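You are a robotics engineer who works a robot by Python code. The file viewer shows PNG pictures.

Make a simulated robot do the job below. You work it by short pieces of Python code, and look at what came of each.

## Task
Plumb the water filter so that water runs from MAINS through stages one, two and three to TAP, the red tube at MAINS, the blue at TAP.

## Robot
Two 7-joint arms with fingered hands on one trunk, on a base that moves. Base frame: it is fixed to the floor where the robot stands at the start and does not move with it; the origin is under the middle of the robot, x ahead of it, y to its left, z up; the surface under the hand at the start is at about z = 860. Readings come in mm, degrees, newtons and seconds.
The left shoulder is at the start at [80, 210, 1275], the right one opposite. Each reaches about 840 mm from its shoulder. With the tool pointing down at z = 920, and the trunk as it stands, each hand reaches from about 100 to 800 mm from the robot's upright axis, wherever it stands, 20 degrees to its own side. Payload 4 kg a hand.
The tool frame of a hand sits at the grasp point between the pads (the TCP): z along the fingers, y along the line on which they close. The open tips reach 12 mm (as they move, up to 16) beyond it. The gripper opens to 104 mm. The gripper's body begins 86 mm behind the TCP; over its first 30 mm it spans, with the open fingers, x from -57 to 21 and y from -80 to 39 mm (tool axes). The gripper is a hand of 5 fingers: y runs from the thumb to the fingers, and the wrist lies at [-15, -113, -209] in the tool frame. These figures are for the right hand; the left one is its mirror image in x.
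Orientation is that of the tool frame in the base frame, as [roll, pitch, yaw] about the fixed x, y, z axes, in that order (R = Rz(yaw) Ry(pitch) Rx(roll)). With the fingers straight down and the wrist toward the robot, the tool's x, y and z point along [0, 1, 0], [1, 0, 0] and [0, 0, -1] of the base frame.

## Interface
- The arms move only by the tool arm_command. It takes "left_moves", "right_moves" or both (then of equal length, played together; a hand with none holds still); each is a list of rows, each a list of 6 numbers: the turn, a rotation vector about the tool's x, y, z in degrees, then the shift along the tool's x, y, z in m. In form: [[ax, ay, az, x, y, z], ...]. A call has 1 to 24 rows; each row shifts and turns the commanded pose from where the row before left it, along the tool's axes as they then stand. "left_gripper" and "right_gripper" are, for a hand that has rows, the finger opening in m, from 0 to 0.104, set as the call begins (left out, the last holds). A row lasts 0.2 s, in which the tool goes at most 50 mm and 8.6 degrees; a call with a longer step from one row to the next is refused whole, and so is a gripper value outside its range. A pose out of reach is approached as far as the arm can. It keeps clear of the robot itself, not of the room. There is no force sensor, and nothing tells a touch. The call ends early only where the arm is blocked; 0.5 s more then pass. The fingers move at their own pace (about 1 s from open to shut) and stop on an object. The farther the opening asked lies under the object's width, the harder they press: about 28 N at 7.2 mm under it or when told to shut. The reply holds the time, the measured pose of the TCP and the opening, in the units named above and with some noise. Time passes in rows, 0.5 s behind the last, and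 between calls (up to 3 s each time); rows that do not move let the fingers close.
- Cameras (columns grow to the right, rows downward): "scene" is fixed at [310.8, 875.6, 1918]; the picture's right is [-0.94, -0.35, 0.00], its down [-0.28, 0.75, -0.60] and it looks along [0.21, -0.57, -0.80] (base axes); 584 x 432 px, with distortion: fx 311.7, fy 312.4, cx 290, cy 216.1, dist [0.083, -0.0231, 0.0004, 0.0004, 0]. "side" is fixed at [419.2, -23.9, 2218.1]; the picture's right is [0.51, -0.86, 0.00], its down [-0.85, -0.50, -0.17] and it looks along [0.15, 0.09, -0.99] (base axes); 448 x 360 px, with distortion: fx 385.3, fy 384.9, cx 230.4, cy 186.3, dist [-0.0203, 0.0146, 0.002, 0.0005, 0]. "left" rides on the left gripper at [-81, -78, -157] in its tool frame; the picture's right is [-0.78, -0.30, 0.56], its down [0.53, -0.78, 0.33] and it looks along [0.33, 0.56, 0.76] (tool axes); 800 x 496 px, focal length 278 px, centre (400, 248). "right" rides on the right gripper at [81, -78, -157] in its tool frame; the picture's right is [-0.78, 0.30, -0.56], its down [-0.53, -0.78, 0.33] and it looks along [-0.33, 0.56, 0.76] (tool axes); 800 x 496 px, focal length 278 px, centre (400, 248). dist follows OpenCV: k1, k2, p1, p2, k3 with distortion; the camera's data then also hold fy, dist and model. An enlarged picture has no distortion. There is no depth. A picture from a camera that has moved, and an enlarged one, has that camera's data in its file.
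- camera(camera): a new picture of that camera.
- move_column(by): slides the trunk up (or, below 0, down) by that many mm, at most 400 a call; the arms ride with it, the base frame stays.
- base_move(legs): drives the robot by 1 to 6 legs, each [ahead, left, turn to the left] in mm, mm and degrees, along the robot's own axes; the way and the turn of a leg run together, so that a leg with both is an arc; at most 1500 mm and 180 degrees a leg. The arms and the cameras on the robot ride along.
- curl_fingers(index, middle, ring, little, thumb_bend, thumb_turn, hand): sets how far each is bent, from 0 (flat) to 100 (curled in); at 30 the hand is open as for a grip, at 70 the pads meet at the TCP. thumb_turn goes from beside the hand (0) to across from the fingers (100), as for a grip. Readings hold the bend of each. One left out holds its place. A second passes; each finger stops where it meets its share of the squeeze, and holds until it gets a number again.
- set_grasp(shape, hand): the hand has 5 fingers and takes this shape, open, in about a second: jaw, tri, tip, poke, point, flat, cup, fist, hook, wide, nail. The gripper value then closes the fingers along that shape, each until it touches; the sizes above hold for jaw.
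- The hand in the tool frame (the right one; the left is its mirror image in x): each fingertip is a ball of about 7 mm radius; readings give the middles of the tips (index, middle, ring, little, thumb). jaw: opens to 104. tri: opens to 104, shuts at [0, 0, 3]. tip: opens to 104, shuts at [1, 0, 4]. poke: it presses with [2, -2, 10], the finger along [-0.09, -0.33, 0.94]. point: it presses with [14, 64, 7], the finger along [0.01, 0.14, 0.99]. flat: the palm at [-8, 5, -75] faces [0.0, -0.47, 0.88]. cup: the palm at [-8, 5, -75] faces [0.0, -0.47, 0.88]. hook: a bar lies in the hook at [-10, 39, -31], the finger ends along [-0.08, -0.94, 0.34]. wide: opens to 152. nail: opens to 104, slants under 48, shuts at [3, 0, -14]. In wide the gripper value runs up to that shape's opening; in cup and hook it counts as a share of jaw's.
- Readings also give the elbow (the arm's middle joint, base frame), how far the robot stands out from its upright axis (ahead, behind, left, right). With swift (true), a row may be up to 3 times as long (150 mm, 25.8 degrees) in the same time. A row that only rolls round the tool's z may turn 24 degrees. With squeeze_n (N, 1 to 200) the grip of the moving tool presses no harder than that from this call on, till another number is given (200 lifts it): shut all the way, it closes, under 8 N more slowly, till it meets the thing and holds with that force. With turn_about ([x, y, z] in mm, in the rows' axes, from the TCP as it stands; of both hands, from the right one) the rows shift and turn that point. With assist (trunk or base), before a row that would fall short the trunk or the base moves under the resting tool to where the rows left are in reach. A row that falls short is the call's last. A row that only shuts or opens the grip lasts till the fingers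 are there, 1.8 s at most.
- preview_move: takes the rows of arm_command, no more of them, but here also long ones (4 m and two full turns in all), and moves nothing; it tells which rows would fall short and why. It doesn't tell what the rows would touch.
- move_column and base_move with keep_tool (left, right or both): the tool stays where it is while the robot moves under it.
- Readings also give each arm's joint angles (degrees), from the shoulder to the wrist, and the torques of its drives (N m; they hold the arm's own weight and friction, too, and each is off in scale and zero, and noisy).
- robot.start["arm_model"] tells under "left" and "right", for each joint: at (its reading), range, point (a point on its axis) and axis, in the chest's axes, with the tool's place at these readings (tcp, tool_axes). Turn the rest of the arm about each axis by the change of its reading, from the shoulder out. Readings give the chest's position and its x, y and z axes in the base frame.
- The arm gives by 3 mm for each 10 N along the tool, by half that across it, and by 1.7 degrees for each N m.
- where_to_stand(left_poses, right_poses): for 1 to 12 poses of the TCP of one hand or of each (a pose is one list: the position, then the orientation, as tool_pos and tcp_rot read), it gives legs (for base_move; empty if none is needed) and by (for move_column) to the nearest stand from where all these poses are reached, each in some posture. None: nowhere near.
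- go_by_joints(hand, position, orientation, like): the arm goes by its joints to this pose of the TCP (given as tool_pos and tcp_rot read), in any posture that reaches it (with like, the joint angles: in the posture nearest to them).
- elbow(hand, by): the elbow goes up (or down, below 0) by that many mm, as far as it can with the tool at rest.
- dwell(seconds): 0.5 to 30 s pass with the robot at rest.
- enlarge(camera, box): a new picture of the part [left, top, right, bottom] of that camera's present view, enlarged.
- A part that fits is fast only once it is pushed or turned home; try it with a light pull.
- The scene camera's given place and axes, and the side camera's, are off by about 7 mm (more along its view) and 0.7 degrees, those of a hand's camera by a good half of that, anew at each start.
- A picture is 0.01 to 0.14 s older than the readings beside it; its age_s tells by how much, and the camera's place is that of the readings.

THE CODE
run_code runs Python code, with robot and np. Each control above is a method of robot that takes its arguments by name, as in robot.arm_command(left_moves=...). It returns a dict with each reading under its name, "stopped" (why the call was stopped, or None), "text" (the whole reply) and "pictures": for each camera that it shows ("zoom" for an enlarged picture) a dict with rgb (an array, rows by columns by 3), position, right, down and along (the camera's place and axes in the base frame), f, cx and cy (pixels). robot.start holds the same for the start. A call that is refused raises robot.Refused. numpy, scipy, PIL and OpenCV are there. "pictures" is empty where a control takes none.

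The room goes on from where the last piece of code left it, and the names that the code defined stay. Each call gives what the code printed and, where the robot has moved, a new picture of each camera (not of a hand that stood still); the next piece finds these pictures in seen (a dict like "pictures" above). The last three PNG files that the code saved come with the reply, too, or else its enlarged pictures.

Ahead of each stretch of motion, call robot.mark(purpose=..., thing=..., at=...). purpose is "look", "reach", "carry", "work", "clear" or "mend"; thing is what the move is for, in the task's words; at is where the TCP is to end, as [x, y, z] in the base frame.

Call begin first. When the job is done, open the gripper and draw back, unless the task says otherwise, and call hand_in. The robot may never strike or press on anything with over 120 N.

Request:
begin()

```text
The code runs in /workdir/runs/start0.
t: 0.0
left_tool_pos: [460.6, 179.0, 1278.3]
left_tcp_rot: [-179.8, 0.0, 90.2]
left_opening: 103.7
left_shape: jaw
left_bend: [30.0, 30.0, 30.0, 30.0, 30.0, 97.0]
left_fingertips: [[-6.6, 57.4, 3.3], [10.5, 59.0, 3.8], [27.9, 60.6, -0.2], [43.2, 57.1, -19.5], [0.1, -58.5, 2.2]]
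left_joint angles: [43.3, 98.7, -46.1, 103.4, 75.4, -111.1, 52.3]
left_joint torques: [0.02, 10.58, 3.75, -1.61, -0.72, 0.57, 0.03]
left_elbow: [286.6, 423.2, 1306.7]
right_tool_pos: [485.5, -222.3, 1335.4]
right_tcp_rot: [-179.9, 0.1, 90.1]
right_opening: 103.4
right_shape: jaw
right_bend: [30.0, 30.0, 30.0, 30.0, 30.0, 97.0]
right_fingertips: [[6.4, 57.3, 2.9], [-10.8, 59.1, 2.9], [-27.5, 58.5, -0.1], [-42.9, 56.8, -18.7], [-0.6, -58.8, 2.1]]
right_joint angles: [42.0, 101.5, -38.4, 89.7, 71.8, -115.4, 38.5]
right_joint torques: [0.32, 9.9, 3.3, -0.4, -0.34, 0.38, 0.09]
right_elbow: [293.0, -419.8, 1316.8]
trunk travel left (down, up): [-650.0, 190.0]
robot x, y, heading: [-0.9, -0.3, -0.0]
stands out: [563.0, 270.0, 501.0, 495.0]
chest position: [4.3, -0.6, 1275.1]
chest axes: [[1.0, 0.0, -0.0027], [0.0, 1.0, 0.0], [0.0027, 0.0, 1.0]]
at 0 s; pictures: scene, right, left, side
```

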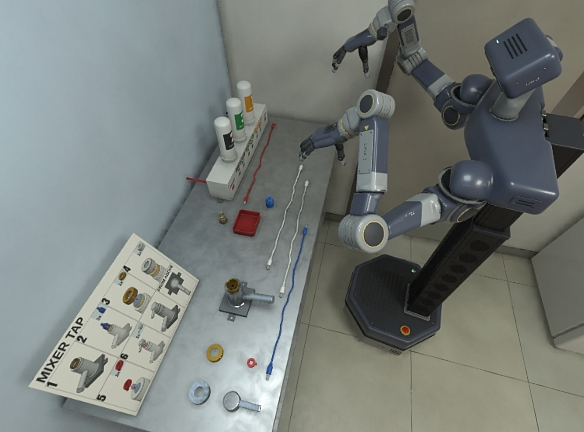

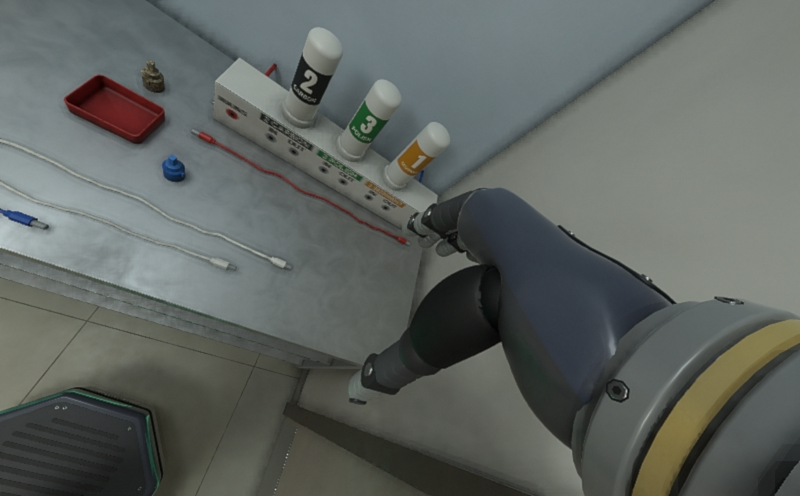

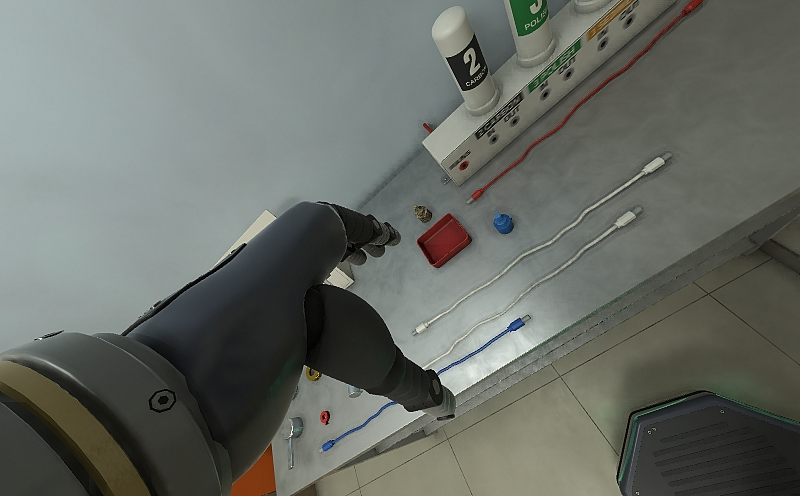

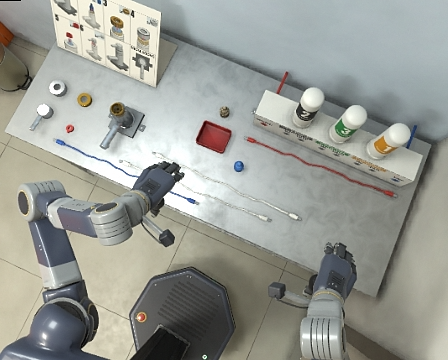

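```python
import pickle, os
from PIL import Image
print(robot.start.keys())
print(robot.start["arm_model"])
for k,v in robot.start["pictures"].items():
    print(k,{kk:vv for kk,vv in v.items() if kk!='rgb'})
z1=robot.enlarge(camera="right",box=[200,40,460,260])
z2=robot.enlarge(camera="side",box=[235,70,435,220])
z3=robot.enlarge(camera="left",box=[420,0,720,220])
for z in (z1,z2,z3):
    print(z["text"]); print({kk:vv for kk,vv in z['pictures']['zoom'].items() if kk!='rgb'}, z['pictures']['zoom']['rgb'].shape)
```

```text
dict_keys(['stopped', 'text', 't', 'left_tool_pos', 'left_tcp_rot', 'left_opening', 'left_shape', 'left_bend', 'left_fingertips', 'left_joint angles', 'left_joint torques', 'left_elbow', 'right_tool_pos', 'right_tcp_rot', 'right_opening', 'right_shape', 'right_bend', 'right_fingertips', 'right_joint angles', 'right_joint torques', 'right_elbow', 'trunk travel left (down, up)', 'robot x, y, heading', 'stands out', 'chest position', 'chest axes', 'pictures', 'arm_model'])
{'left': {'at': [43.35, 98.74, -46.09, 103.41, 75.4, -111.12, 52.3], 'range': [[-107.0, 107.0], [-66.0, 124.0], [-147.0, 147.0], [2.0, 147.0], [-164.0, 164.0], [-115.0, 115.0], [-172.0, 172.0]], 'point': [[76.3, 210.1, 70.3], [76.5, 210.1, 0.3], [141.2, 271.1, 14.2], [283.7, 425.5, 32.8], [290.7, 344.3, 87.3], [339.2, 193.9, 216.2], [381.6, 194.0, 160.5]], 'axis': [[-0.0027, 0.0, 1.0], [0.6864, -0.7272, 0.0019], [-0.7184, -0.6784, -0.154], [0.5576, -0.4292, -0.7105], [-0.2381, 0.7373, -0.6322], [-0.6289, -0.6131, -0.4781], [-0.6046, -0.0009, 0.7965]], 'slides': [False, False, False, False, False, False, False], 'tcp': [453.5, 179.0, 7.4], 'tool_axes': [[-0.0021, 1.0, -0.0005], [1.0, 0.0021, 0.0035], [0.0035, -0.0005, -1.0]]}, 'right': {'at': [42.05, 101.48, -38.45, 89.67, 71.76, -115.42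, 38.51], 'range': [[-107.0, 107.0], [-66.0, 124.0], [-147.0, 147.0], [2.0, 147.0], [-164.0, 164.0], [-115.0, 115.0], [-172.0, 172.0]], 'point': [[76.3, -209.9, 70.3], [76.5, -209.9, 0.3], [142.0, -269.0, 18.4], [288.7, -418.2, 45.3], [303.3, -351.0, 115.2], [365.0, -236.3, 272.2], [407.4, -236.3, 216.4]], 'axis': [[0.0027, 0.0, -1.0], [-0.6697, -0.7426, -0.0018], [0.7272, -0.6563, 0.201], [-0.6181, -0.4987, 0.6077], [0.3027, 0.5624, 0.7694], [0.4955, -0.7825, 0.377], [0.6054, -0.0001, -0.796]], 'slides': [False, False, False, False, False, False, False], 'tcp': [479.4, -221.3, 63.4], 'tool_axes': [[0.0, 1.0, -0.0001], [1.0, 0.0, 0.0044], [0.0044, -0.0001, -1.0]]}}
scene {'position': array([ 310.8,  875.6, 1918. ]), 'right': array([-0.9379, -0.347 ,  0.    ]), 'down': array([-0.2764,  0.7469, -0.6048]), 'along': array([ 0.2099, -0.5672, -0.7964]), 'f': 311.7, 'cx': 290.0, 'cy': 216.1, 'fy': 312.4, 'dist': array([ 0.083 , -0.0231,  0.0004,  0.0004,  0.    ]), 'model': 'radial', 'age_s': 0.109}
right {'position': array([ 410.8, -139.5, 1492.3]), 'right': array([ 0.2962, -0.7759,  0.5569]), 'down': array([-0.778 , -0.5343, -0.3307]), 'along': array([ 0.5541, -0.3353, -0.7619]), 'f': 278.1, 'cx': 400.0, 'cy': 248.0, 'age_s': 0.088}
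left {'position': array([ 383.6,   96.8, 1434.4]), 'right': array([-0.2945, -0.7767, -0.5568]), 'down': array([-0.7796,  0.5323, -0.3301]), 'along': array([ 0.5527,  0.3369, -0.7622]), 'f': 278.1, 'cx': 400.0, 'cy': 248.0, 'age_s': 0.117}
side {'position': array([ 419.2,  -23.9, 2218.1]), 'right': array([ 0.5112, -0.8595,  0.    ]), 'down': array([-0.847 , -0.5038, -0.1697]), 'along': array([ 0.1458,  0.0867, -0.9855]), 'f': 385.3, 'cx': 230.4, 'cy': 186.3, 'fy': 384.9, 'dist': array([-0.0203,  0.0146,  0.002 ,  0.0005,  0.    ]), 'model': 'radial', 'age_s': 0.109}
2.25 times; it has an f, cx and cy of its own
{'position': array([ 410.8, -139.5, 1492.3]), 'right': array([ 0.2962, -0.7759,  0.5569]), 'down': array([-0.778 , -0.5343, -0.3307]), 'along': array([ 0.5541, -0.3353, -0.7619]), 'f': 627.0, 'cx': 557.8, 'cy': 468.9, 'age_s': 0.088} (496, 800, 3)
2.23 times; it has an f, cx and cy of its own
{'position': array([ 419.2,  -23.9, 2218.1]), 'right': array([ 0.5112, -0.8595,  0.    ]), 'down': array([-0.847 , -0.5038, -0.1697]), 'along': array([ 0.1458,  0.0867, -0.9855]), 'f': 857.9, 'cx': -10.4, 'cy': 272.4, 'age_s': 0.109} (358, 448, 3)
2.25 times; it has an f, cx and cy of its own
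{'position': array([ 383.6,   96.8, 1434.4]), 'right': array([-0.2945, -0.7767, -0.5568]), 'down': array([-0.7796,  0.5323, -0.3301]), 'along': array([ 0.5527,  0.3369, -0.7622]), 'f': 627.0, 'cx': 16.7, 'cy': 559.1, 'age_s': 0.117} (496, 800, 3)
at 0 s; pictures: 002_zoom.png, 003_zoom.png, 004_zoom.png
```

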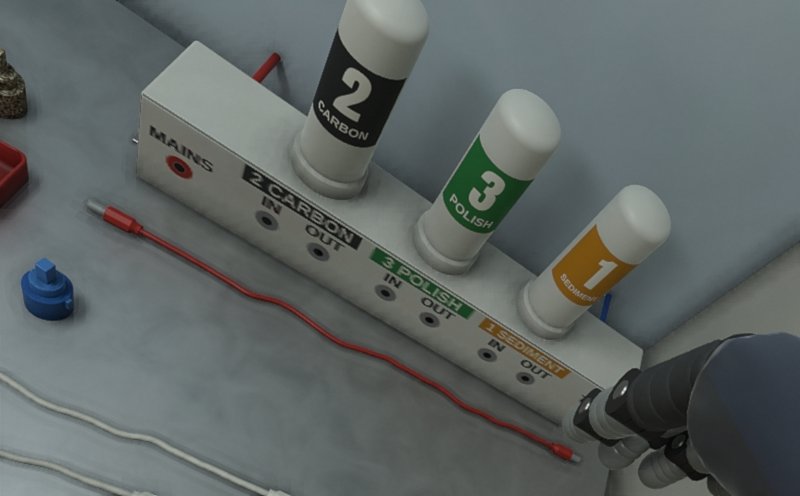

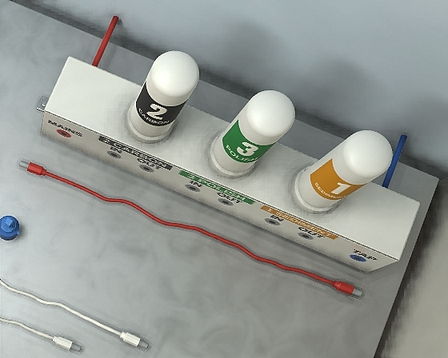

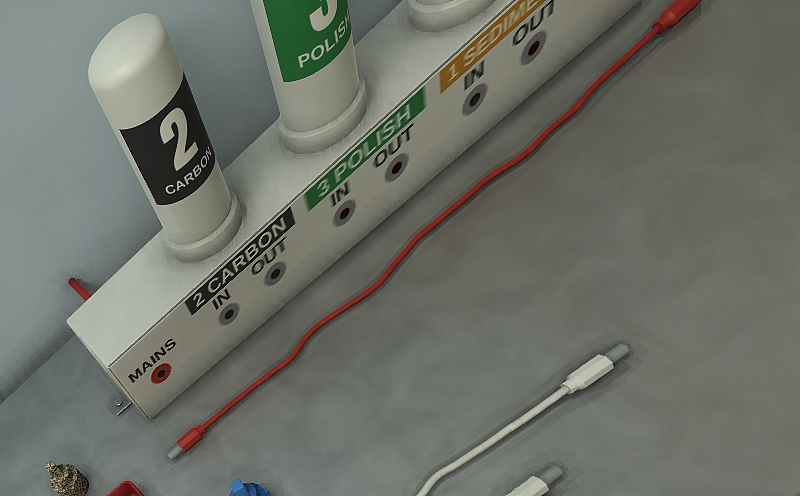

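```python
import cv2
from scipy.spatial.transform import Rotation as Rot
np.set_printoptions(precision=2,suppress=True,linewidth=160)
P={}
def zoom(name,cam,box):
    z=robot.enlarge(camera=cam,box=[int(b) for b in box])['pictures']['zoom']
    P[name]=z
    Image.fromarray(z['rgb']).save(f'/workdir/{name}.png') if os.access('/workdir',os.W_OK) else None
    return z
def ray(p,u,v):
    x=(u-p['cx'])/p['f']; y=(v-p['cy'])/p.get('fy',p['f'])
    if 'dist' in p:
        K=np.eye(3)
        x,y=cv2.undistortPoints(np.array([[[x,y]]],float),K,np.array(p['dist']))[0,0]
    d=np.array(p['right'])*x+np.array(p['down'])*y+np.array(p['along'])
    return np.array(p['position'],float),d/np.linalg.norm(d)
def proj(p,X):
    d=np.array(X,float)-p['position']
    z=d@p['along']; x=d@p['right']/z; y=d@p['down']/z
    if 'dist' in p:
        k1,k2,p1,p2,k3=p['dist']; r2=x*x+y*y
        s=1+k1*r2+k2*r2*r2
        x,y=x*s+2*p1*x*y+p2*(r2+2*x*x),y*s+p1*(r2+2*y*y)+2*p2*x*y
    return np.array([p['cx']+p['f']*x,p['cy']+p.get('fy',p['f'])*y])
def onz(p,u,v,z):
    o,d=ray(p,u,v); return o+d*(z-o[2])/d[2]
def tri(*obs):
    A=np.zeros((3,3));b=np.zeros(3);rs=[]
    for p,u,v in obs:
        o,d=ray(p,u,v);M=np.eye(3)-np.outer(d,d);A+=M;b+=M@o;rs.append((o,M))
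    X=np.linalg.solve(A,b)
    return X,[round(float(np.linalg.norm(M@(X-o))),1) for o,M in rs]
S=robot.start['pictures']
print(os.getcwd())
zoom('l1','left',[430,110,563,193+20])
zoom('l2','left',[520,10,680,110])
zoom('l3','left',[580,140,713,240])
```

```text
/workdir/runs/start0
at 0 s; pictures: l1.png, l2.png, l3.png
```

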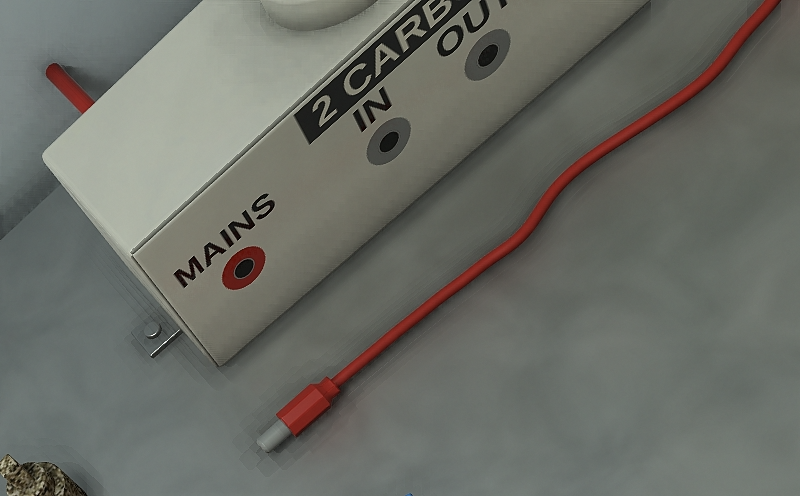

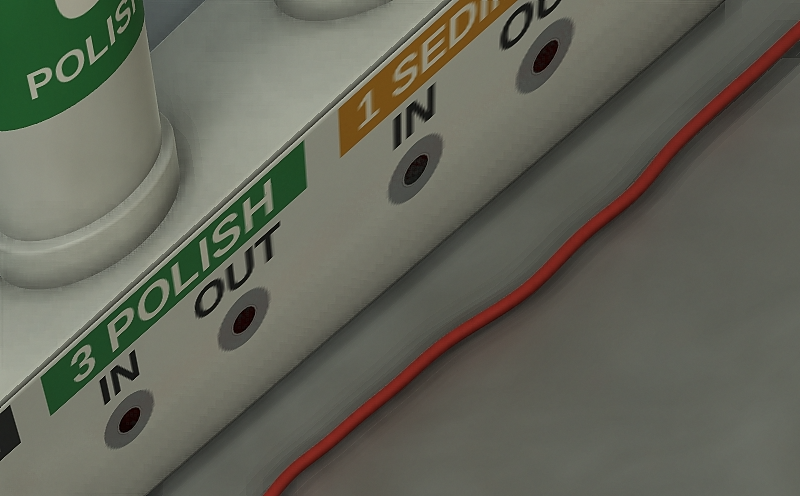

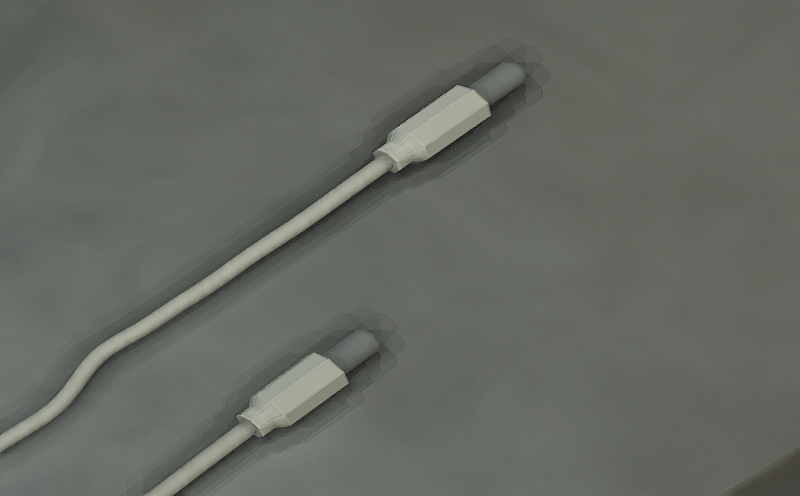

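```python
zoom('r1','right',[185,85,318,168])
zoom('r2','right',[300,150,433,255])
zoom('r3','right',[190,215,323,298])
```

```text
at 0 s; pictures: r1.png, r2.png, r3.png
```

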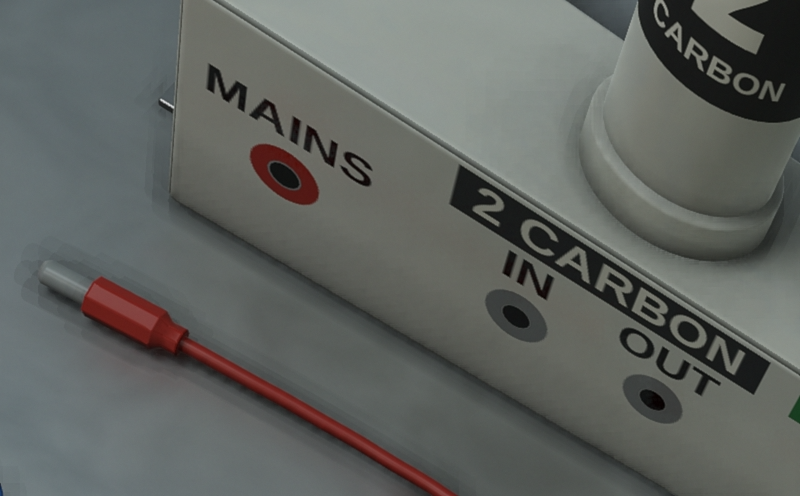

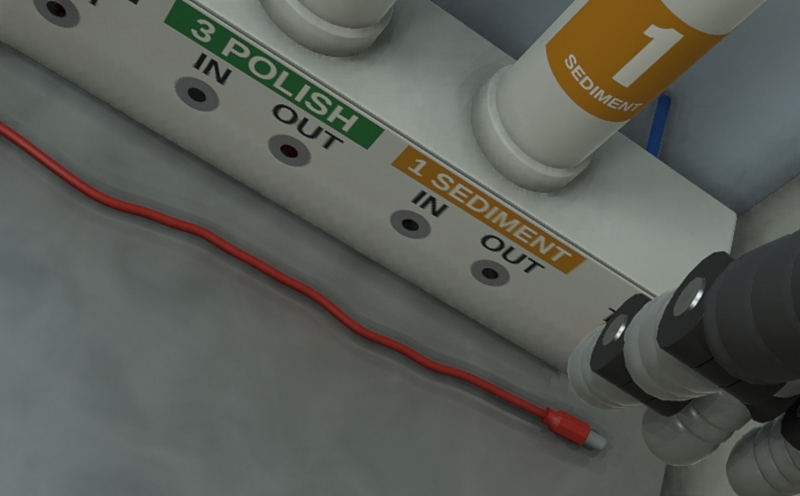

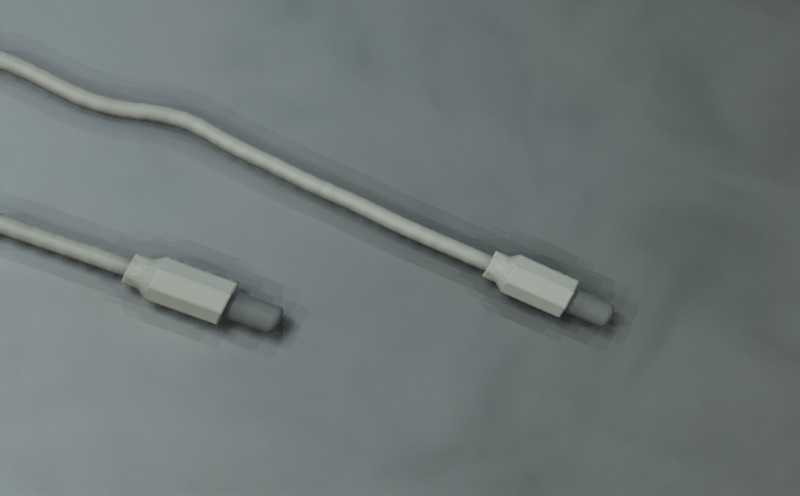

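```python
zoom('l4','left',[400,280,560,380])
zoom('s1','side',[40,120,220,240])
zoom('c1','scene',[225,150,345,300])
```

```text
at 0 s; pictures: l4.png, s1.png, c1.png
```

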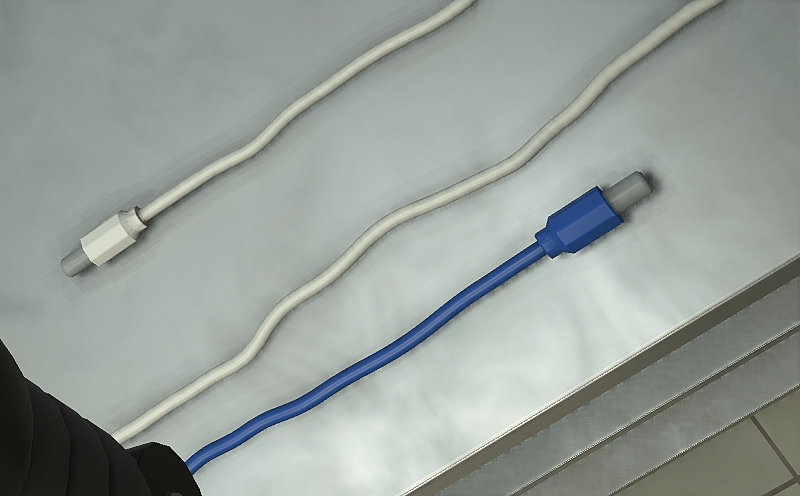

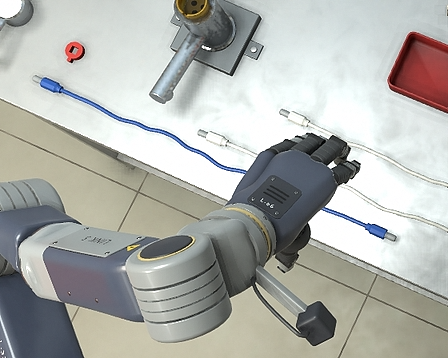

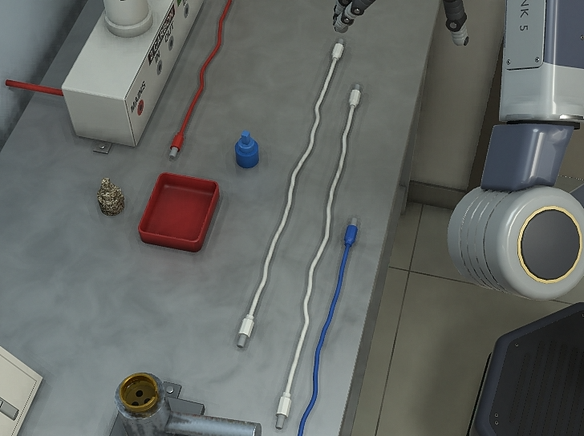

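```python
T={}
T['MAINS']=tri((P['l1'],244,268),(P['r1'],284,175))
T['2IN']=tri((P['l1'],389,141),(P['r1'],516,316))
T['2OUT']=tri((P['l1'],488,54),(P['r1'],653,399))
T['3IN']=tri((P['l2'],129,419),(P['r2'],197,94))
T['3OUT']=tri((P['l2'],244,319),(P['r2'],289,150))
T['1IN']=tri((P['l2'],416,169),(P['r2'],410,224))
T['1OUT']=tri((P['l2'],545,56),(P['r2'],490,273))
T['redL_tip']=tri((P['l1'],263,446),(P['r1'],41,271))
T['redL_front']=tri((P['l1'],286,425),(P['r1'],89,296))
T['redL_back']=tri((P['l1'],333,385),(P['r1'],181,342))
T['w1R_tip']=tri((P['l3'],522,71),(P['r3'],612,317))
T['w1R_back']=tri((P['l3'],384,163),(P['r3'],489,265))
T['w2R_tip']=tri((P['l3'],376,339),(P['r3'],281,321))
T['w2R_back']=tri((P['l3'],248,427),(P['r3'],128,268))
T['w1L_tip']=tri((P['l4'],64,269),(P['c1'],241,347),(P['s1'],279,112))
T['bR_tip']=tri((P['l4'],648,180),(P['c1'],354,217),(P['s1'],396,239))
T['blockcorner']=tri((P['l1'],219,366),(P['r1'],170,194))
for k,v in T.items(): print(k,v)
for nm,(c,u,v) in dict(w2Ltip=('s1',198,132),w2Lback=('s1',226,143),bLtip=('s1',33,78),bLback=('s1',61,90),w1Ltip=('s1',279,112),w1Lback=('s1',309,125),w1Lt=('l4',64,269),w1Lb=('l4',140,216),bRt=('l4',648,180),bRb=('l4',542,247),rRt=('r2',604,444),rRb=('r2',546,415)).items():
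    print(nm,onz(P[c],u,v,867))
print('tray etc')
for nm,(u,v) in dict(tray1=(205,120),tray2=(231,130),tray3=(224,153),tray4=(196,143),blue=(239,167),shell=(224,113),e1=(5,132),e2=(376,298),e3=(431,143),e4=(60,30),tap=(121,120),taph=(106,146),TAP=(396,186)).items():
    print(nm,onz(S['side'],u,v,862))
```

```text
MAINS (array([864.92,  98.31, 911.79]), [7.2, 7.2])
2IN (array([874.16,  12.07, 912.59]), [7.1, 7.1])
2OUT (array([880.34, -43.35, 912.98]), [7.0, 7.0])
3IN (array([ 889.28, -121.11,  912.8 ]), [6.7, 6.7])
3OUT (array([ 894.91, -176.09,  913.41]), [6.7, 6.7])
1IN (array([ 903.91, -254.  ,  913.06]), [6.6, 6.6])
1OUT (array([ 911.14, -309.63,  911.99]), [6.3, 6.3])
redL_tip (array([795.11, 138.1 , 874.75]), [7.2, 7.2])
redL_front (array([798.39, 123.52, 873.6 ]), [7.0, 7.0])
redL_back (array([804.95,  94.87, 870.79]), [7.5, 7.5])
w1R_tip (array([ 639.4 , -184.96,  874.04]), [7.2, 7.2])
w1R_back (array([ 635.88, -139.35,  871.24]), [6.3, 6.3])
w2R_tip (array([581.33, -95.81, 876.12]), [7.4, 7.4])
w2R_back (array([574.83, -50.15, 875.59]), [6.5, 6.5])
w1L_tip (array([576.18, 395.13, 875.03]), [5.7, 2.6, 5.1])
bR_tip (array([503.89, 152.87, 876.98]), [7.9, 3.7, 5.0])
blockcorner (array([861.7 , 136.36, 865.44]), [7.6, 7.6])
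w2Ltip [494.38 487.42 867.  ]
w2Lback [501.48 443.41 867.  ]
bLtip [438.41 740.83 867.  ]
bLback [444.45 695.   867.  ]
w1Ltip [579.84 402.36 867.  ]
w1Lback [585.76 354.26 867.  ]
w1Lt [573.76 395.29 867.  ]
w1Lb [578.58 349.8  867.  ]
bRt [498.56 150.54 867.  ]
bRb [493.39 196.95 867.  ]
rRt [ 898.7  -440.11  867.  ]
rRb [ 890.92 -395.09  867.  ]
tray etc
tray1 [785.39 302.85 862.  ]
tray2 [801.26 200.78 862.  ]
tray3 [713.43 178.1  862.  ]
tray4 [693.57 285.2  862.  ]
blue [696.39 104.89 862.  ]
shell [844.47 256.59 862.  ]
e1 [370.63 914.17 862.  ]
e2 [ 541.57 -528.54  862.  ]
e3 [1134.   -452.64  862.  ]
e4 [811.7  977.53 862.  ]
tap [627.28 569.94 862.  ]
taph [516.43 562.02 862.  ]
TAP [ 924.4  -413.54  862.  ]
at 0 s; pictures: none, as the robot has not moved
```

```python
zoom('c2','scene',[320,0,440,90])
zoom('s2','side',[250,220,420,360])
zoom('c3','scene',[260,150,480,380])
```

```text
at 0 s; pictures: c2.png, s2.png, c3.png
```

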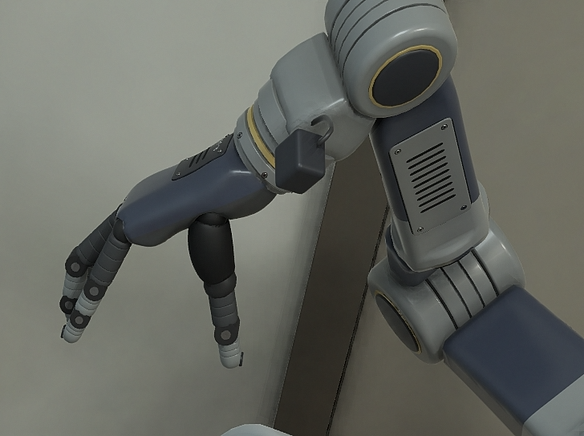

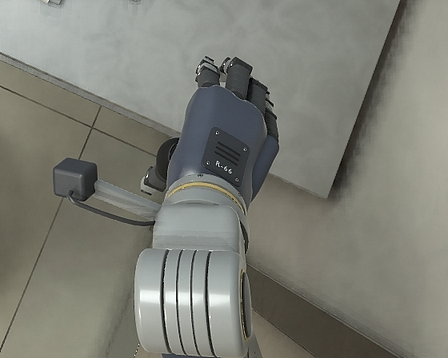

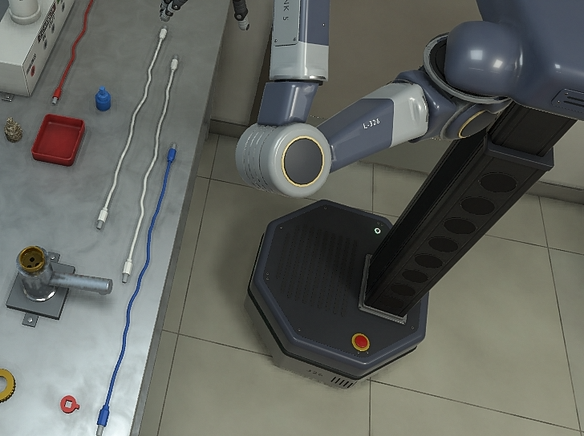

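```python
print('wall floor', onz(P['c3'],215,133,0), onz(P['c3'],584,207,0), onz(P['c3'],500,190,0))
print('cab floor', onz(P['c3'],205,160,0), onz(P['c3'],150,425,0))
print('right cam wall floor', onz(S['right'],297,425,0), onz(S['right'],272,496,0))
print('base', [onz(P['c3'],u,v,230) for u,v in [(262,215),(248,290),(278,350),(355,378),(428,342),(322,200)]])
print('canister tops', tri((S['right'],323,38),(S['left'],452,18)), tri((S['right'],323,38),(S['side'],313,96),(S['scene'],222,122)), tri((S['right'],387,88),(S['side'],355,114),(S['scene'],233,103)))
print('block top', tri((P['l1'],133,256),(S['right'],215,82)), tri((P['l1'],43,157),(S['right'],240,58)))
AM=robot.start['arm_model']
def fk(side,q,full=False):
    m=AM[side]; R=np.eye(3); t=np.zeros(3); pts=[];axs=[]
    for i in range(7):
        a=np.array(m['axis'][i]);a/=np.linalg.norm(a);p=np.array(m['point'][i])
        pts.append(R@p+t);axs.append(R@a)
        Ri=Rot.from_rotvec(a*np.radians(q[i]-m['at'][i])).as_matrix()
        t=R@(p-Ri@p)+t; R=R@Ri
    pos=R@np.array(m['tcp'])+t; Rt=R@np.array(m['tool_axes']).T
    return (pos,Rt,np.array(pts),np.array(axs)) if full else (pos,Rt)
for s in ('left','right'):
    print(fk(s,AM[s]['at'],True)[:3])
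    print(fk(s,[0]*7,True))
```

```text
wall floor [ 535.66 -561.84    0.  ] [-814.17 -704.28   -0.  ] [-527.39 -674.72    0.  ]
cab floor [ 535.67 -424.19    0.  ] [418.14 521.93   0.  ]
right cam wall floor [ 346.52 -630.74    0.  ] [  97.11 -656.18    0.  ]
base [array([ 278.95, -129.5 ,  230.  ]), array([259.27, 126.95, 230.  ]), array([139.52, 265.6 , 230.  ]), array([-69.55, 266.44, 230.  ]), array([-245.07,  100.18,  230.  ]), array([ 110.49, -250.05,  230.  ])]
canister tops (array([ 892.49,  -11.39, 1179.51]), [8.5, 8.5]) (array([ 922.17,   -1.51, 1166.58]), [3.6, 2.8, 6.1]) (array([ 938.15, -132.15, 1166.65]), [6.3, 1.6, 6.4])
block top (array([860.98, 136.04, 969.17]), [7.2, 7.2]) (array([963.47, 149.02, 964.73]), [7.8, 7.8])
(array([453.5, 179. ,   7.4]), array([[-0.,  1.,  0.],
       [ 1.,  0., -0.],
       [-0.,  0., -1.]]), array([[ 76.3, 210.1,  70.3],
       [ 76.5, 210.1,   0.3],
       [141.2, 271.1,  14.2],
       [283.7, 425.5,  32.8],
       [290.7, 344.3,  87.3],
       [339.2, 193.9, 216.2],
       [381.6, 194. , 160.5]]))
(array([  43.46,  194.85, -835.1 ]), array([[ 0. ,  0.8, -0.6],
       [ 1. , -0. , -0. ],
       [-0. , -0.6, -0.8]]), array([[  76.3 ,  210.1 ,   70.3 ],
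       [  76.5 ,  210.09,    0.3 ],
       [  76.79,  210.01,  -89.7 ],
       [  57.35,  210.01, -299.73],
       [  77.56,  209.97, -395.67],
       [  78.12,  209.86, -599.6 ],
       [  78.34,  209.95, -669.6 ]]), array([[-0.,  0.,  1.],
       [-0., -1.,  0.],
       [-0.,  0.,  1.],
       [-0., -1.,  0.],
       [-0.,  0.,  1.],
       [-0., -1.,  0.],
       [-0.,  0.,  1.]]))
(array([ 479.4, -221.3,   63.4]), array([[ 0.,  1.,  0.],
       [ 1.,  0., -0.],
       [-0.,  0., -1.]]), array([[  76.3, -209.9,   70.3],
       [  76.5, -209.9,    0.3],
       [ 142. , -269. ,   18.4],
       [ 288.7, -418.2,   45.3],
       [ 303.3, -351. ,  115.2],
       [ 365. , -236.3,  272.2],
       [ 407.4, -236.3,  216.4]]))
(array([  43.53, -194.91, -835.3 ]), array([[-0. ,  0.8, -0.6],
       [ 1. ,  0. , -0. ],
       [-0. , -0.6, -0.8]]), array([[  76.3 , -209.9 ,   70.3 ],
       [  76.5 , -209.89,    0.3 ],
       [  76.74, -209.88,  -89.76],
       [  57.31, -209.97, -299.82],
       [  77.56, -209.92, -395.77],
       [  78.2 , -209.94, -599.76],
       [  78.38, -209.92, -669.84]]), array([[ 0.,  0., -1.],
       [ 0., -1.,  0.],
       [ 0., -0., -1.],
       [ 0., -1.,  0.],
       [ 0., -0., -1.],
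       [ 0., -1.,  0.],
       [ 0., -0., -1.]]))
at 0 s; pictures: none, as the robot has not moved
```

```python
zoom('l5','left',[420,160,800,496])
zoom('r4','right',[0,200,450,496])
zoom('c4','scene',[200,180,400,432])
```

```text
at 0 s; pictures: l5.png, r4.png, c4.png
```

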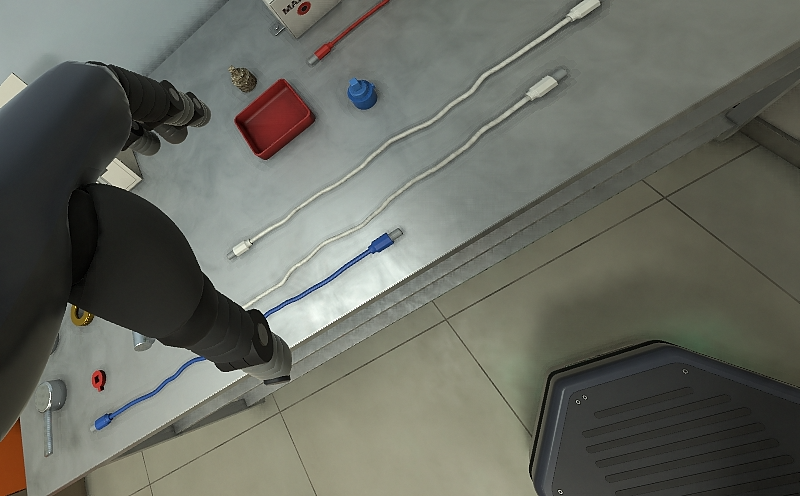

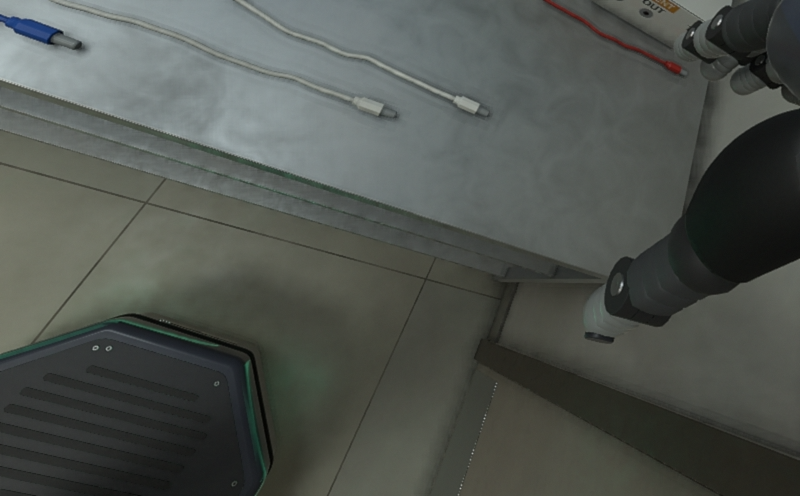

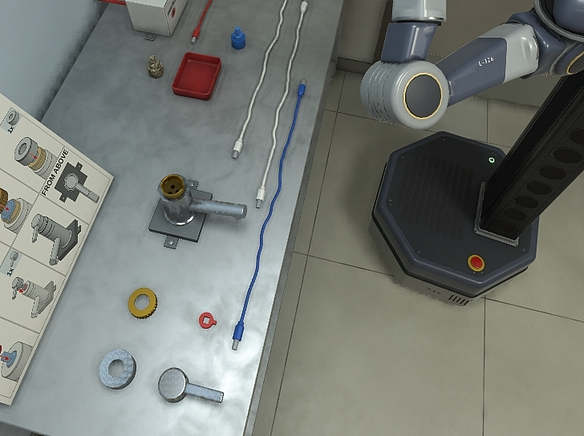

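```python
from scipy.optimize import least_squares
print('edge',onz(P['l4'],402,495,860),onz(P['l4'],799,255,860),onz(P['r4'],0,81,860),onz(P['r4'],600,273,860))
print('leg',tri((P['l5'],722,138),(P['r4'],500,278)))
def Rz(a): return Rot.from_euler('z',a,degrees=True).as_matrix()
def Rx(a): return Rot.from_euler('x',a,degrees=True).as_matrix()
def Ry(a): return Rot.from_euler('y',a,degrees=True).as_matrix()
def graspR(psi,th,phi=0,pitch=0):
    # right hand; plug heading psi; tool tilted th about its y; rolled phi about plug axis (phi>0: wrist goes to the right); pitch>0 tip up
    t=np.radians(th)
    R0=np.array([[np.cos(t),0,np.sin(t)],[0,-1,0],[np.sin(t),0,-np.cos(t)]]).T
    return Rz(psi)@Ry(-pitch)@Rx(phi)@R0
def rpy(R): return Rot.from_matrix(R).as_euler('xyz',degrees=True)
def Rof(e): return Rot.from_euler('xyz',e,degrees=True).as_matrix()
def chest(st): return np.array([st[0],st[1],st[3]])+Rz(st[2])@np.array([5,0,0]),Rz(st[2])
def ik(side,pos,R,st,q0,w=0.02,qpref=None):
    c,C=chest(st) if len(st)==4 else st
    p=C.T@(np.array(pos)-c); Rt=C.T@R
    rg=np.array(AM[side]['range']); q0=np.clip(q0,rg[:,0]+1,rg[:,1]-1)
    qp=q0 if qpref is None else qpref
    def f(q):
        a,b=fk(side,q)
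        return np.r_[a-p,np.degrees(Rot.from_matrix(b@Rt.T).as_rotvec())*3,w*(q-qp)]
    r=least_squares(f,q0,bounds=(rg[:,0],rg[:,1]),max_nfev=60)
    q=r.x; e=np.linalg.norm(r.fun[:6])
    el=C@fk(side,q,True)[2][3]+c
    return q,e,el,np.minimum(q-rg[:,0],rg[:,1]-q).min()
def allik(side,pos,R,st,n=14,seed=0):
    rg=np.array(AM[side]['range']); rs=np.random.RandomState(seed); out=[]
    for i in range(n):
        q0=rg[:,0]+(rg[:,1]-rg[:,0])*rs.rand(7)
        q,e,el,m=ik(side,pos,R,st,q0,w=0.005,qpref=rg.mean(1))
        if e<1 and not any(np.abs(q-o[0]).max()<15 for o in out): out.append((q,el,m))
    return sorted(out,key=lambda o:-o[2])
st=(168,50,30,1275)
tg={'redL':((800,112,868),101),'MAINS':((853,97,912),6.5),'TAP':((909,-400,912),6.5),'1OUT':((899,-311,912),6.5),'w1R':((637,-160,868),-86),'w2R':((578,-72,868),-82),'bR':((497,175,868),-84),'w1L':((600,150,868),100),'redR':((800,-300,868),-55)}
for k,(p,psi) in tg.items():
    print(k)
    for q,el,m in allik('right',p,graspR(psi,28),st)[:4]: print('   ',q.round(0),el.round(0),round(m))
```

```text
edge [435.78 290.78 860.  ] [455.96 120.33 860.  ] [462.18 176.   860.  ] [ 531.69 -422.05  860.  ]
leg (array([ 560.32, -519.47,  -15.83]), [8.6, 8.6])
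redL
    [ 11.  19.  11.  79.  24. -61.   1.] [418. -61. 986.] 54
    [ -7.  22.  36.  79.  19. -64.  -6.] [414. -23. 991.] 51
    [-29.  42.  84.  79.   0. -67. -31.] [ 430.   91. 1052.] 48
    [  64.   64. -109.   79.   47.  -25.   67.] [ 560. -258. 1151.] 38
MAINS
    [-36.  63.  84.  54.  71.  63. -61.] [ 435.  160. 1137.] 52
    [-31.  51.  56.  54. -84. -75. 118.] [ 440.  115. 1079.] 40
    [  19.   79. -115.   54. -123.   88.  -11.] [ 638.  -54. 1227.] 27
    [-14.  42.  14.  54. 125.  89. -57.] [ 476.   43. 1041.] 26
TAP
    [ 28.  69.  94.  52. -75. -29.  40.] [ 623.  -59. 1168.] 50
    [ 42.  46.  30.  52. -36. -50.  63.] [ 545. -123. 1054.] 50
    [ 57.  43.  -3.  52. -21. -56.  75.] [ 514. -178. 1044.] 50
    [  31.   54.   61.   52.  127.   42. -128.] [ 582.  -78. 1093.] 37
1OUT
    [ 11.  54.  75.  65. -61. -42.  55.] [ 565.    4. 1096.] 63
    [ 26.  39.  35.  65. -42. -57.  70.] [ 518.  -67. 1031.] 58
    [ 64.  38. -32.  65. -15. -68.  93.] [ 481. -195. 1029.] 43
    [  14.   48.   63.   65.  125.   47. -120.] [ 548.  -15. 1069.] 39
w1R
    [-18.  62. 103.  72.  73.  92. -19.] [ 507.  121. 1139.] 23
    [-19.  49.  85.  72.  92. 105. -20.] [ 475.   92. 1076.] 10
    [ -18.   63.  105.   72. -109.  -90.  162.] [ 511.  123. 1146.] 10
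    [  48.   87. -140.   72.  -66.   86.   49.] [ 625. -198. 1273.] 7
w2R
    [-34.  75. 123.  81.  62.  82.  -8.] [ 455.  180. 1208.] 24
    [  34.   89. -143.   81.  -57.   78.   61.] [ 642. -124. 1286.] 4
    [ -44.   42.   87.   81.  -78. -115.  167.] [ 379.  109. 1053.] 0
bR
    [  -2.   77. -123.   53.  -48.   89.   80.] [ 602.   52. 1218.] 24
    [   3.   65.  -99.   53.  106. -101.  -94.] [ 595.   16. 1150.] 14
    [-52.  76. 121.  53.  76. 102.  32.] [ 366.  202. 1211.] 13
w1L
    [-52. -20.  35. 112.   5. -50.  50.] [ 315. -206.  999.] 35
    [  3. -15.  -5. 112.   7. -52.  29.] [ 258. -138.  991.] 35
    [ 34. -18. -29. 112.   8. -53.  18.] [233. -92. 995.] 35
    [ 67. -29. -48. 112.   8. -56.  -3.] [ 209.   -7. 1020.] 35
redR
    [ 11.  61.  86.  45.  66.  74. -40.] [ 586.   12. 1129.] 41
    [ 15.  51.  59.  45. -88. -84. 138.] [ 559.  -16. 1079.] 31
    [ 20.  46.  40.  45. 107.  90. -41.] [ 546.  -43. 1058.] 25
    [ 29.  43.  17.  45. -56. -96. 142.] [ 535.  -82. 1043.] 19
at 0 s; pictures: none, as the robot has not moved
```

```python
from scipy.optimize import minimize
import time
def _rv(a,t):
    x,y,z=a;c=np.cos(t);s=np.sin(t);C=1-c
    return np.array([[c+x*x*C,x*y*C-z*s,x*z*C+y*s],[y*x*C+z*s,c+y*y*C,y*z*C-x*s],[z*x*C-y*s,z*y*C+x*s,c+z*z*C]])
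_M={s:(np.array([np.array(a)/np.linalg.norm(a) for a in AM[s]['axis']]),np.array(AM[s]['point']),np.array(AM[s]['at']),np.array(AM[s]['tcp']),np.array(AM[s]['tool_axes']).T,np.array(AM[s]['range'])) for s in AM}
def fk(side,q,full=False):
    A,Pp,at,tcp,TA,_=_M[side]; R=np.eye(3); t=np.zeros(3); pts=np.zeros((7,3));axs=np.zeros((7,3))
    for i in range(7):
        pts[i]=R@Pp[i]+t;axs[i]=R@A[i]
        Ri=_rv(A[i],np.radians(q[i]-at[i])); t=R@(Pp[i]-Ri@Pp[i])+t; R=R@Ri
    return (R@tcp+t,R@TA,pts,axs) if full else (R@tcp+t,R@TA)
def dik(side,pos,R,st,q,it=40,gain=1.0):
    c,C=chest(st) if len(st)==4 else st
    p=C.T@(np.array(pos)-c); Rt=C.T@R; rg=_M[side][5]; q=np.array(q,float)
    for k in range(it):
        a,b,pts,axs=fk(side,q,True)
        e=np.r_[(p-a)/250,Rot.from_matrix(Rt@b.T).as_rotvec()]
        J=np.vstack([np.cross(axs,a-pts).T/250,axs.T])
        Ji=J.T@np.linalg.inv(J@J.T+1e-4*np.eye(6))
        g=np.exp(-(q-rg[:,0])/15)-np.exp(-(rg[:,1]-q)/15)
        dq=np.degrees(Ji@e)+(np.eye(7)-Ji@J)@g*25*gain*(k<it-3)
        q=np.clip(q+dq*min(1,20/max(1e-9,np.abs(dq).max())),rg[:,0],rg[:,1])
    a,b,pts,axs=fk(side,q,True)
    err=np.linalg.norm(p-a)+3*np.degrees(np.linalg.norm(Rot.from_matrix(Rt@b.T).as_rotvec()))
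    return q,err,C@pts[3]+c,np.minimum(q-rg[:,0],rg[:,1]-q).min()
tg={'redL':((800,112,868),101,0),'MAINS':((853,97,912),6.5,15),'3IN':((877,-122,912),6.5,15),'TAP':((909,-400,912),6.5,15),'w1R':((637,-160,868),-86,0),'w2R':((578,-72,868),-82,0),'bR':((497,175,868),-84,0),'w1L':((600,150,868),100,0),'w2L':((545,200,868),105,0),'bL':((560,-60,868),120,0),'redR':((790,-300,868),-55,0)}
seed={k:([40,80,-135,72,-66,86,49] if v[1]<-40 else [19,79,-115,54,-123,88,-11] if v[1]<40 else [64,64,-109,79,-133,25,-113]) for k,v in tg.items()}
res=[];t0=time.time()
for y0 in (-60,0,60):
  for h in (5,20,35):
    for z in (1275,1350):
        st=(172-0.118*y0,y0,h,z); ms=[]
        for k,(p,psi,phi) in tg.items():
            q,e,el,m=dik('right',p,graspR(psi,28,phi),st,seed[k]); ms.append(round(m) if e<2 else -round(e))
        print(y0,h,z,ms)
print(time.time()-t0)
```

```text
-60 5 1275 [40, -161, 41, 41, 10, 11, -473, 4, 6, 26, 1]
-60 5 1350 [20, -315, 28, 27, 4, 11, -576, -24, -5, 20, -87]
-60 20 1275 [25, 22, 38, 37, 15, 18, -286, -13, 2, 14, 16]
-60 20 1350 [22, -102, 34, 34, 17, 19, -434, -53, -25, 9, 18]
-60 35 1275 [16, 33, 34, 19, 19, 21, 13, -51, -15, -33, 18]
-60 35 1350 [12, 38, 29, 23, 20, 23, -194, -82, -46, -40, 23]
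0 5 1275 [47, -56, 39, 31, 11, 14, -302, -16, -10, 17, 5]
0 5 1350 [30, -175, 34, 13, 13, 16, -446, -71, -57, 11, -242]
0 20 1275 [29, 36, 36, 41, 16, 19, 9, -63, -41, 9, 19]
0 20 1350 [29, 26, 32, 35, 18, 20, -226, -124, -81, 3, 17]
0 35 1275 [23, 34, 33, 17, 18, 21, 20, -117, -76, -24, 20]
0 35 1350 [21, 35, 27, 21, 20, 23, 20, -165, -76, -64, 26]
60 5 1275 [38, 24, 38, 14, 12, 15, 3, -22, -46, 4, -18]
60 5 1350 [16, -38, 37, -119, 15, 17, -280, -46, -90, 1, -279]
60 20 1275 [38, 37, 35, 34, 16, 19, 17, -60, -99, -11, 22]
60 20 1350 [41, 38, 31, 17, 18, 20, 17, -75, -132, -47, 11]
60 35 1275 [32, 35, 32, 18, 18, 21, 23, -94, -158, -92, 23]
60 35 1350 [34, 33, 27, 24, 20, 22, 24, -127, -197, -128, 30]
8.526002168655396
at 0 s; pictures: none, as the robot has not moved
```

```python
def manifold(side,pos,R,st,q0,step=6,n=70):
    c,C=chest(st) if len(st)==4 else st
    p=C.T@(np.array(pos)-c); Rt=C.T@R; q=np.array(q0,float); out=[]; prev=None
    for i in range(n):
        for k in range(30 if i==0 else 4):
            a,b,pts,axs=fk(side,q,True)
            e=np.r_[(p-a)/250,Rot.from_matrix(Rt@b.T).as_rotvec()]
            J=np.vstack([np.cross(axs,a-pts).T/250,axs.T])
            dq=np.degrees(J.T@np.linalg.solve(J@J.T+1e-5*np.eye(6),e)); q+=dq*min(1,20/max(1e-9,np.abs(dq).max()))
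        out.append(((q+180)%360-180,C@pts[3]+c,np.linalg.norm(e)))
        nv=np.linalg.svd(J)[2][-1]
        if prev is None: nv*=-np.sign(nv[2])
        elif nv@prev<0: nv=-nv
        prev=nv; q=q+nv*step
    return out
st=(166,40,22,1290)
for k in ('redL','w1L','w2L','MAINS','3IN','TAP','w1R','bR'):
    p,psi,phi=tg[k]; print(k)
    q,e,el,m=dik('right',p,graspR(psi,28,phi),st,[40,30,0,80,0,-60,60],gain=0)
    if e>2: q,e,el,m=dik('right',p,graspR(psi,28,phi),st,[0,80,-130,72,-66,86,49],gain=0)
    q[2]=0
    for q,el,e in manifold('right',p,graspR(psi,28,phi),st,q,step=25,n=12):
        if abs(q[2])<150: print('   ',q.round(0),el.round(0),round(e,3))
```

```text
redL
    [ 13.  24.  -9.  69.  26. -53.   9.] [ 426. -110. 1009.] 0.0
    [ 25.  26. -28.  69.  30. -50.  15.] [ 437. -140. 1013.] 0.0
    [ 36.  30. -48.  69.  35. -47.  23.] [ 452. -173. 1025.] 0.0
    [ 44.  37. -67.  69.  40. -42.  32.] [ 476. -208. 1047.] 0.0
    [ 48.  47. -84.  69.  46. -35.  44.] [ 506. -237. 1083.] 0.0
    [ 48.  57. -99.  69.  49. -27.  57.] [ 540. -252. 1130.] 0.0
    [  45.   67. -112.   69.   49.  -20.   73.] [ 570. -249. 1179.] 0.0
    [  41.   73. -122.   69.   42.  -14.   92.] [ 589. -236. 1216.] 0.0
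    [  38.   78. -129.   69.   31.  -11.  111.] [ 600. -221. 1240.] 0.0
    [  36.   81. -134.   69.   17.   -9.  131.] [ 607. -208. 1256.] 0.0
    [  33.   83. -138.   69.    3.   -9.  150.] [ 612. -195. 1268.] 0.0
    [  31.   85. -142.   69.  -12.   -9.  170.] [ 615. -182. 1280.] 0.0
w1L
    [ 11.  -9. -23. 103.   4. -51.  31.] [ 261. -144.  996.] 0.0
    [ 30. -10. -39. 103.   4. -51.  26.] [ 250. -127.  998.] 0.0
    [ 48. -15. -53. 103.   4. -52.  19.] [ 235.  -99. 1003.] 0.0
    [ 64. -23. -61. 103.   4. -52.   7.] [ 217.  -53. 1017.] 0.0
    [ 78. -34. -62. 103.   4. -53.  -9.] [ 207.   11. 1046.] 0.0
    [ 89. -47. -59. 103.   3. -54. -27.] [ 216.   76. 1091.] 0.0
    [ 99. -59. -53. 103.   2. -55. -45.] [ 245.  129. 1145.] 0.0
    [109. -70. -46. 103.   0. -55. -63.] [ 293.  162. 1202.] 0.0
    [121. -80. -38. 103.  -1. -55. -81.] [ 353.  173. 1254.] 0.0
    [133. -88. -27. 103.  -2. -55. -99.] [ 418.  160. 1297.] 0.0
    [ 146.  -93.  -16.  103.   -3.  -54. -116.] [ 482.  127. 1326.] 0.0
    [ 159.  -95.   -4.  103.   -4.  -53. -133.] [ 537.   78. 1339.] 0.0
w2L
    [ 10. -10. -35. 104.  -5. -50.  40.] [ 257. -149.  997.] 0.0
    [ 29. -13. -49. 104.  -5. -50.  34.] [ 237. -129. 1001.] 0.0
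    [ 46. -20. -59. 104.  -4. -49.  23.] [ 210.  -94. 1012.] 0.0
    [ 59. -31. -62. 104.  -3. -49.   7.] [ 182.  -40. 1037.] 0.0
    [ 70. -43. -60. 104.  -2. -48. -11.] [ 168.   22. 1076.] 0.0
    [ 80. -54. -56. 104.   0. -48. -30.] [ 175.   81. 1125.] 0.0
    [ 90. -66. -49. 104.   2. -48. -49.] [ 203.  129. 1178.] 0.0
    [101. -76. -42. 104.   3. -49. -68.] [ 249.  162. 1230.] 0.0
    [112. -84. -33. 104.   4. -49. -86.] [ 308.  176. 1276.] 0.0
    [ 124.  -90.  -22.  104.    5.  -51. -104.] [ 375.  171. 1312.] 0.0
    [ 137.  -94.  -11.  104.    5.  -52. -122.] [ 442.  147. 1333.] 0.0
    [ 151.  -96.    1.  104.    5.  -53. -139.] [ 505.  108. 1340.] 0.0
MAINS
    [ -9.  45.  -4.  50. -29. -86. 130.] [ 491.  -21. 1065.] 0.0
    [ -1.  47. -23.  50. -16. -89. 136.] [ 512.  -50. 1071.] 0.0
    [  6.  50. -41.  50.  -3. -90. 142.] [ 536.  -76. 1086.] 0.0
    [ 11.  55. -59.  50.  11. -89. 149.] [ 560.  -97. 1110.] 0.0
    [ 15.  62. -76.  50.  26. -87. 155.] [ 582. -110. 1144.] 0.0
    [ 16.  69. -92.  50.  42. -83. 162.] [ 601. -112. 1184.] 0.0
    [  14.   77. -108.   50.   57.  -77.  167.] [ 613. -103. 1227.] 0.0
    [  11.   83. -124.   50.   73.  -70.  170.] [ 617.  -81. 1268.] 0.0
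    [   6.   89. -140.   50.   89.  -62.  171.] [ 612.  -52. 1302.] 0.0
3IN
    [ 16.  34.  -1.  68. -24. -79. 103.] [ 472. -108. 1031.] 0.0
    [ 27.  35. -20.  68. -15. -81. 110.] [ 478. -145. 1035.] 0.0
    [ 37.  39. -39.  68.  -5. -83. 117.] [ 488. -183. 1048.] 0.0
    [ 45.  45. -57.  68.   6. -83. 125.] [ 502. -221. 1071.] 0.0
    [ 50.  53. -74.  68.  18. -81. 134.] [ 520. -254. 1107.] 0.0
    [ 52.  63. -90.  68.  31. -77. 143.] [ 542. -275. 1154.] 0.0
    [  51.   73. -105.   68.   44.  -70.  151.] [ 564. -280. 1209.] 0.0
    [  47.   83. -120.   68.   57.  -62.  159.] [ 585. -265. 1264.] 0.0
    [  40.   91. -135.   68.   69.  -53.  164.] [ 600. -232. 1311.] 0.0
TAP
    [ 47.  51.   2.  39. -10. -59.  73.] [ 522. -217. 1088.] 0.0
    [ 54.  52. -18.  39.   2. -59.  79.] [ 509. -249. 1092.] 0.0
    [ 60.  55. -37.  39.  14. -59.  85.] [ 499. -279. 1105.] 0.0
    [ 65.  59. -57.  39.  27. -57.  92.] [ 494. -308. 1127.] 0.0
    [ 68.  65. -75.  39.  41. -53.  98.] [ 494. -330. 1158.] 0.0
    [ 69.  71. -93.  40.  55. -48. 104.] [ 502. -344. 1194.] 0.0
    [  67.   77. -111.   40.   70.  -43.  108.] [ 515. -346. 1231.] 0.0
    [  64.   83. -127.   40.   86.  -37.  110.] [ 532. -336. 1265.] 0.0
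    [  60.   87. -143.   40.  103.  -31.  109.] [ 550. -318. 1290.] 0.0
w1R
    [  45.   46.  -74.   62. -135.  126.   41.] [ 508. -226. 1079.] 0.0
    [  47.   54.  -89.   62. -119.  120.   47.] [ 532. -244. 1114.] 0.0
    [  46.   63. -103.   62. -103.  112.   50.] [ 558. -251. 1157.] 0.0
    [  43.   71. -117.   62.  -87.  103.   51.] [ 583. -241. 1203.] 0.0
    [  37.   79. -131.   62.  -72.   93.   49.] [ 603. -216. 1246.] 0.0
    [  30.   85. -146.   62.  -56.   85.   45.] [ 616. -178. 1281.] 0.0
    [-10.  84. 144.  62.  26.  74.   7.] [ 570.   43. 1277.] 0.0
    [-16.  78. 130.  62.  42.  79.  -1.] [ 544.   71. 1242.] 0.0
bR
    [ -19.   54.  -57.   34. -111.  114.   76.] [ 511.   16. 1105.] 0.0
    [-16.  58. -75.  34. -95. 110.  77.] [ 531.   17. 1128.] 0.0
    [-15.  63. -92.  34. -78. 104.  77.] [ 546.   23. 1157.] 0.0
    [ -16.   69. -109.   34.  -61.   99.   75.] [ 553.   36. 1187.] 0.0
    [ -19.   73. -125.   34.  -44.   95.   72.] [ 550.   55. 1216.] 0.0
    [ -23.   77. -142.   34.  -27.   92.   67.] [ 539.   76. 1240.] 0.0
    [-48.  76. 136.  34.  59.  99.  44.] [ 409.  157. 1233.] 0.0
    [-51.  72. 120.  34.  76. 104.  42.] [ 387.  157. 1207.] 0.0
at 0 s; pictures: none, as the robot has not moved
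```

```python
nrm=np.array([np.cos(np.radians(6.5)),np.sin(np.radians(6.5)),0])
z=zoom('l6','left',[690,205,800,275])
z=zoom('r6','right',[255,330,365,400])
z=zoom('l7','left',[380,400,490,470])
```

```text
at 0 s; pictures: l6.png, r6.png, l7.png
```

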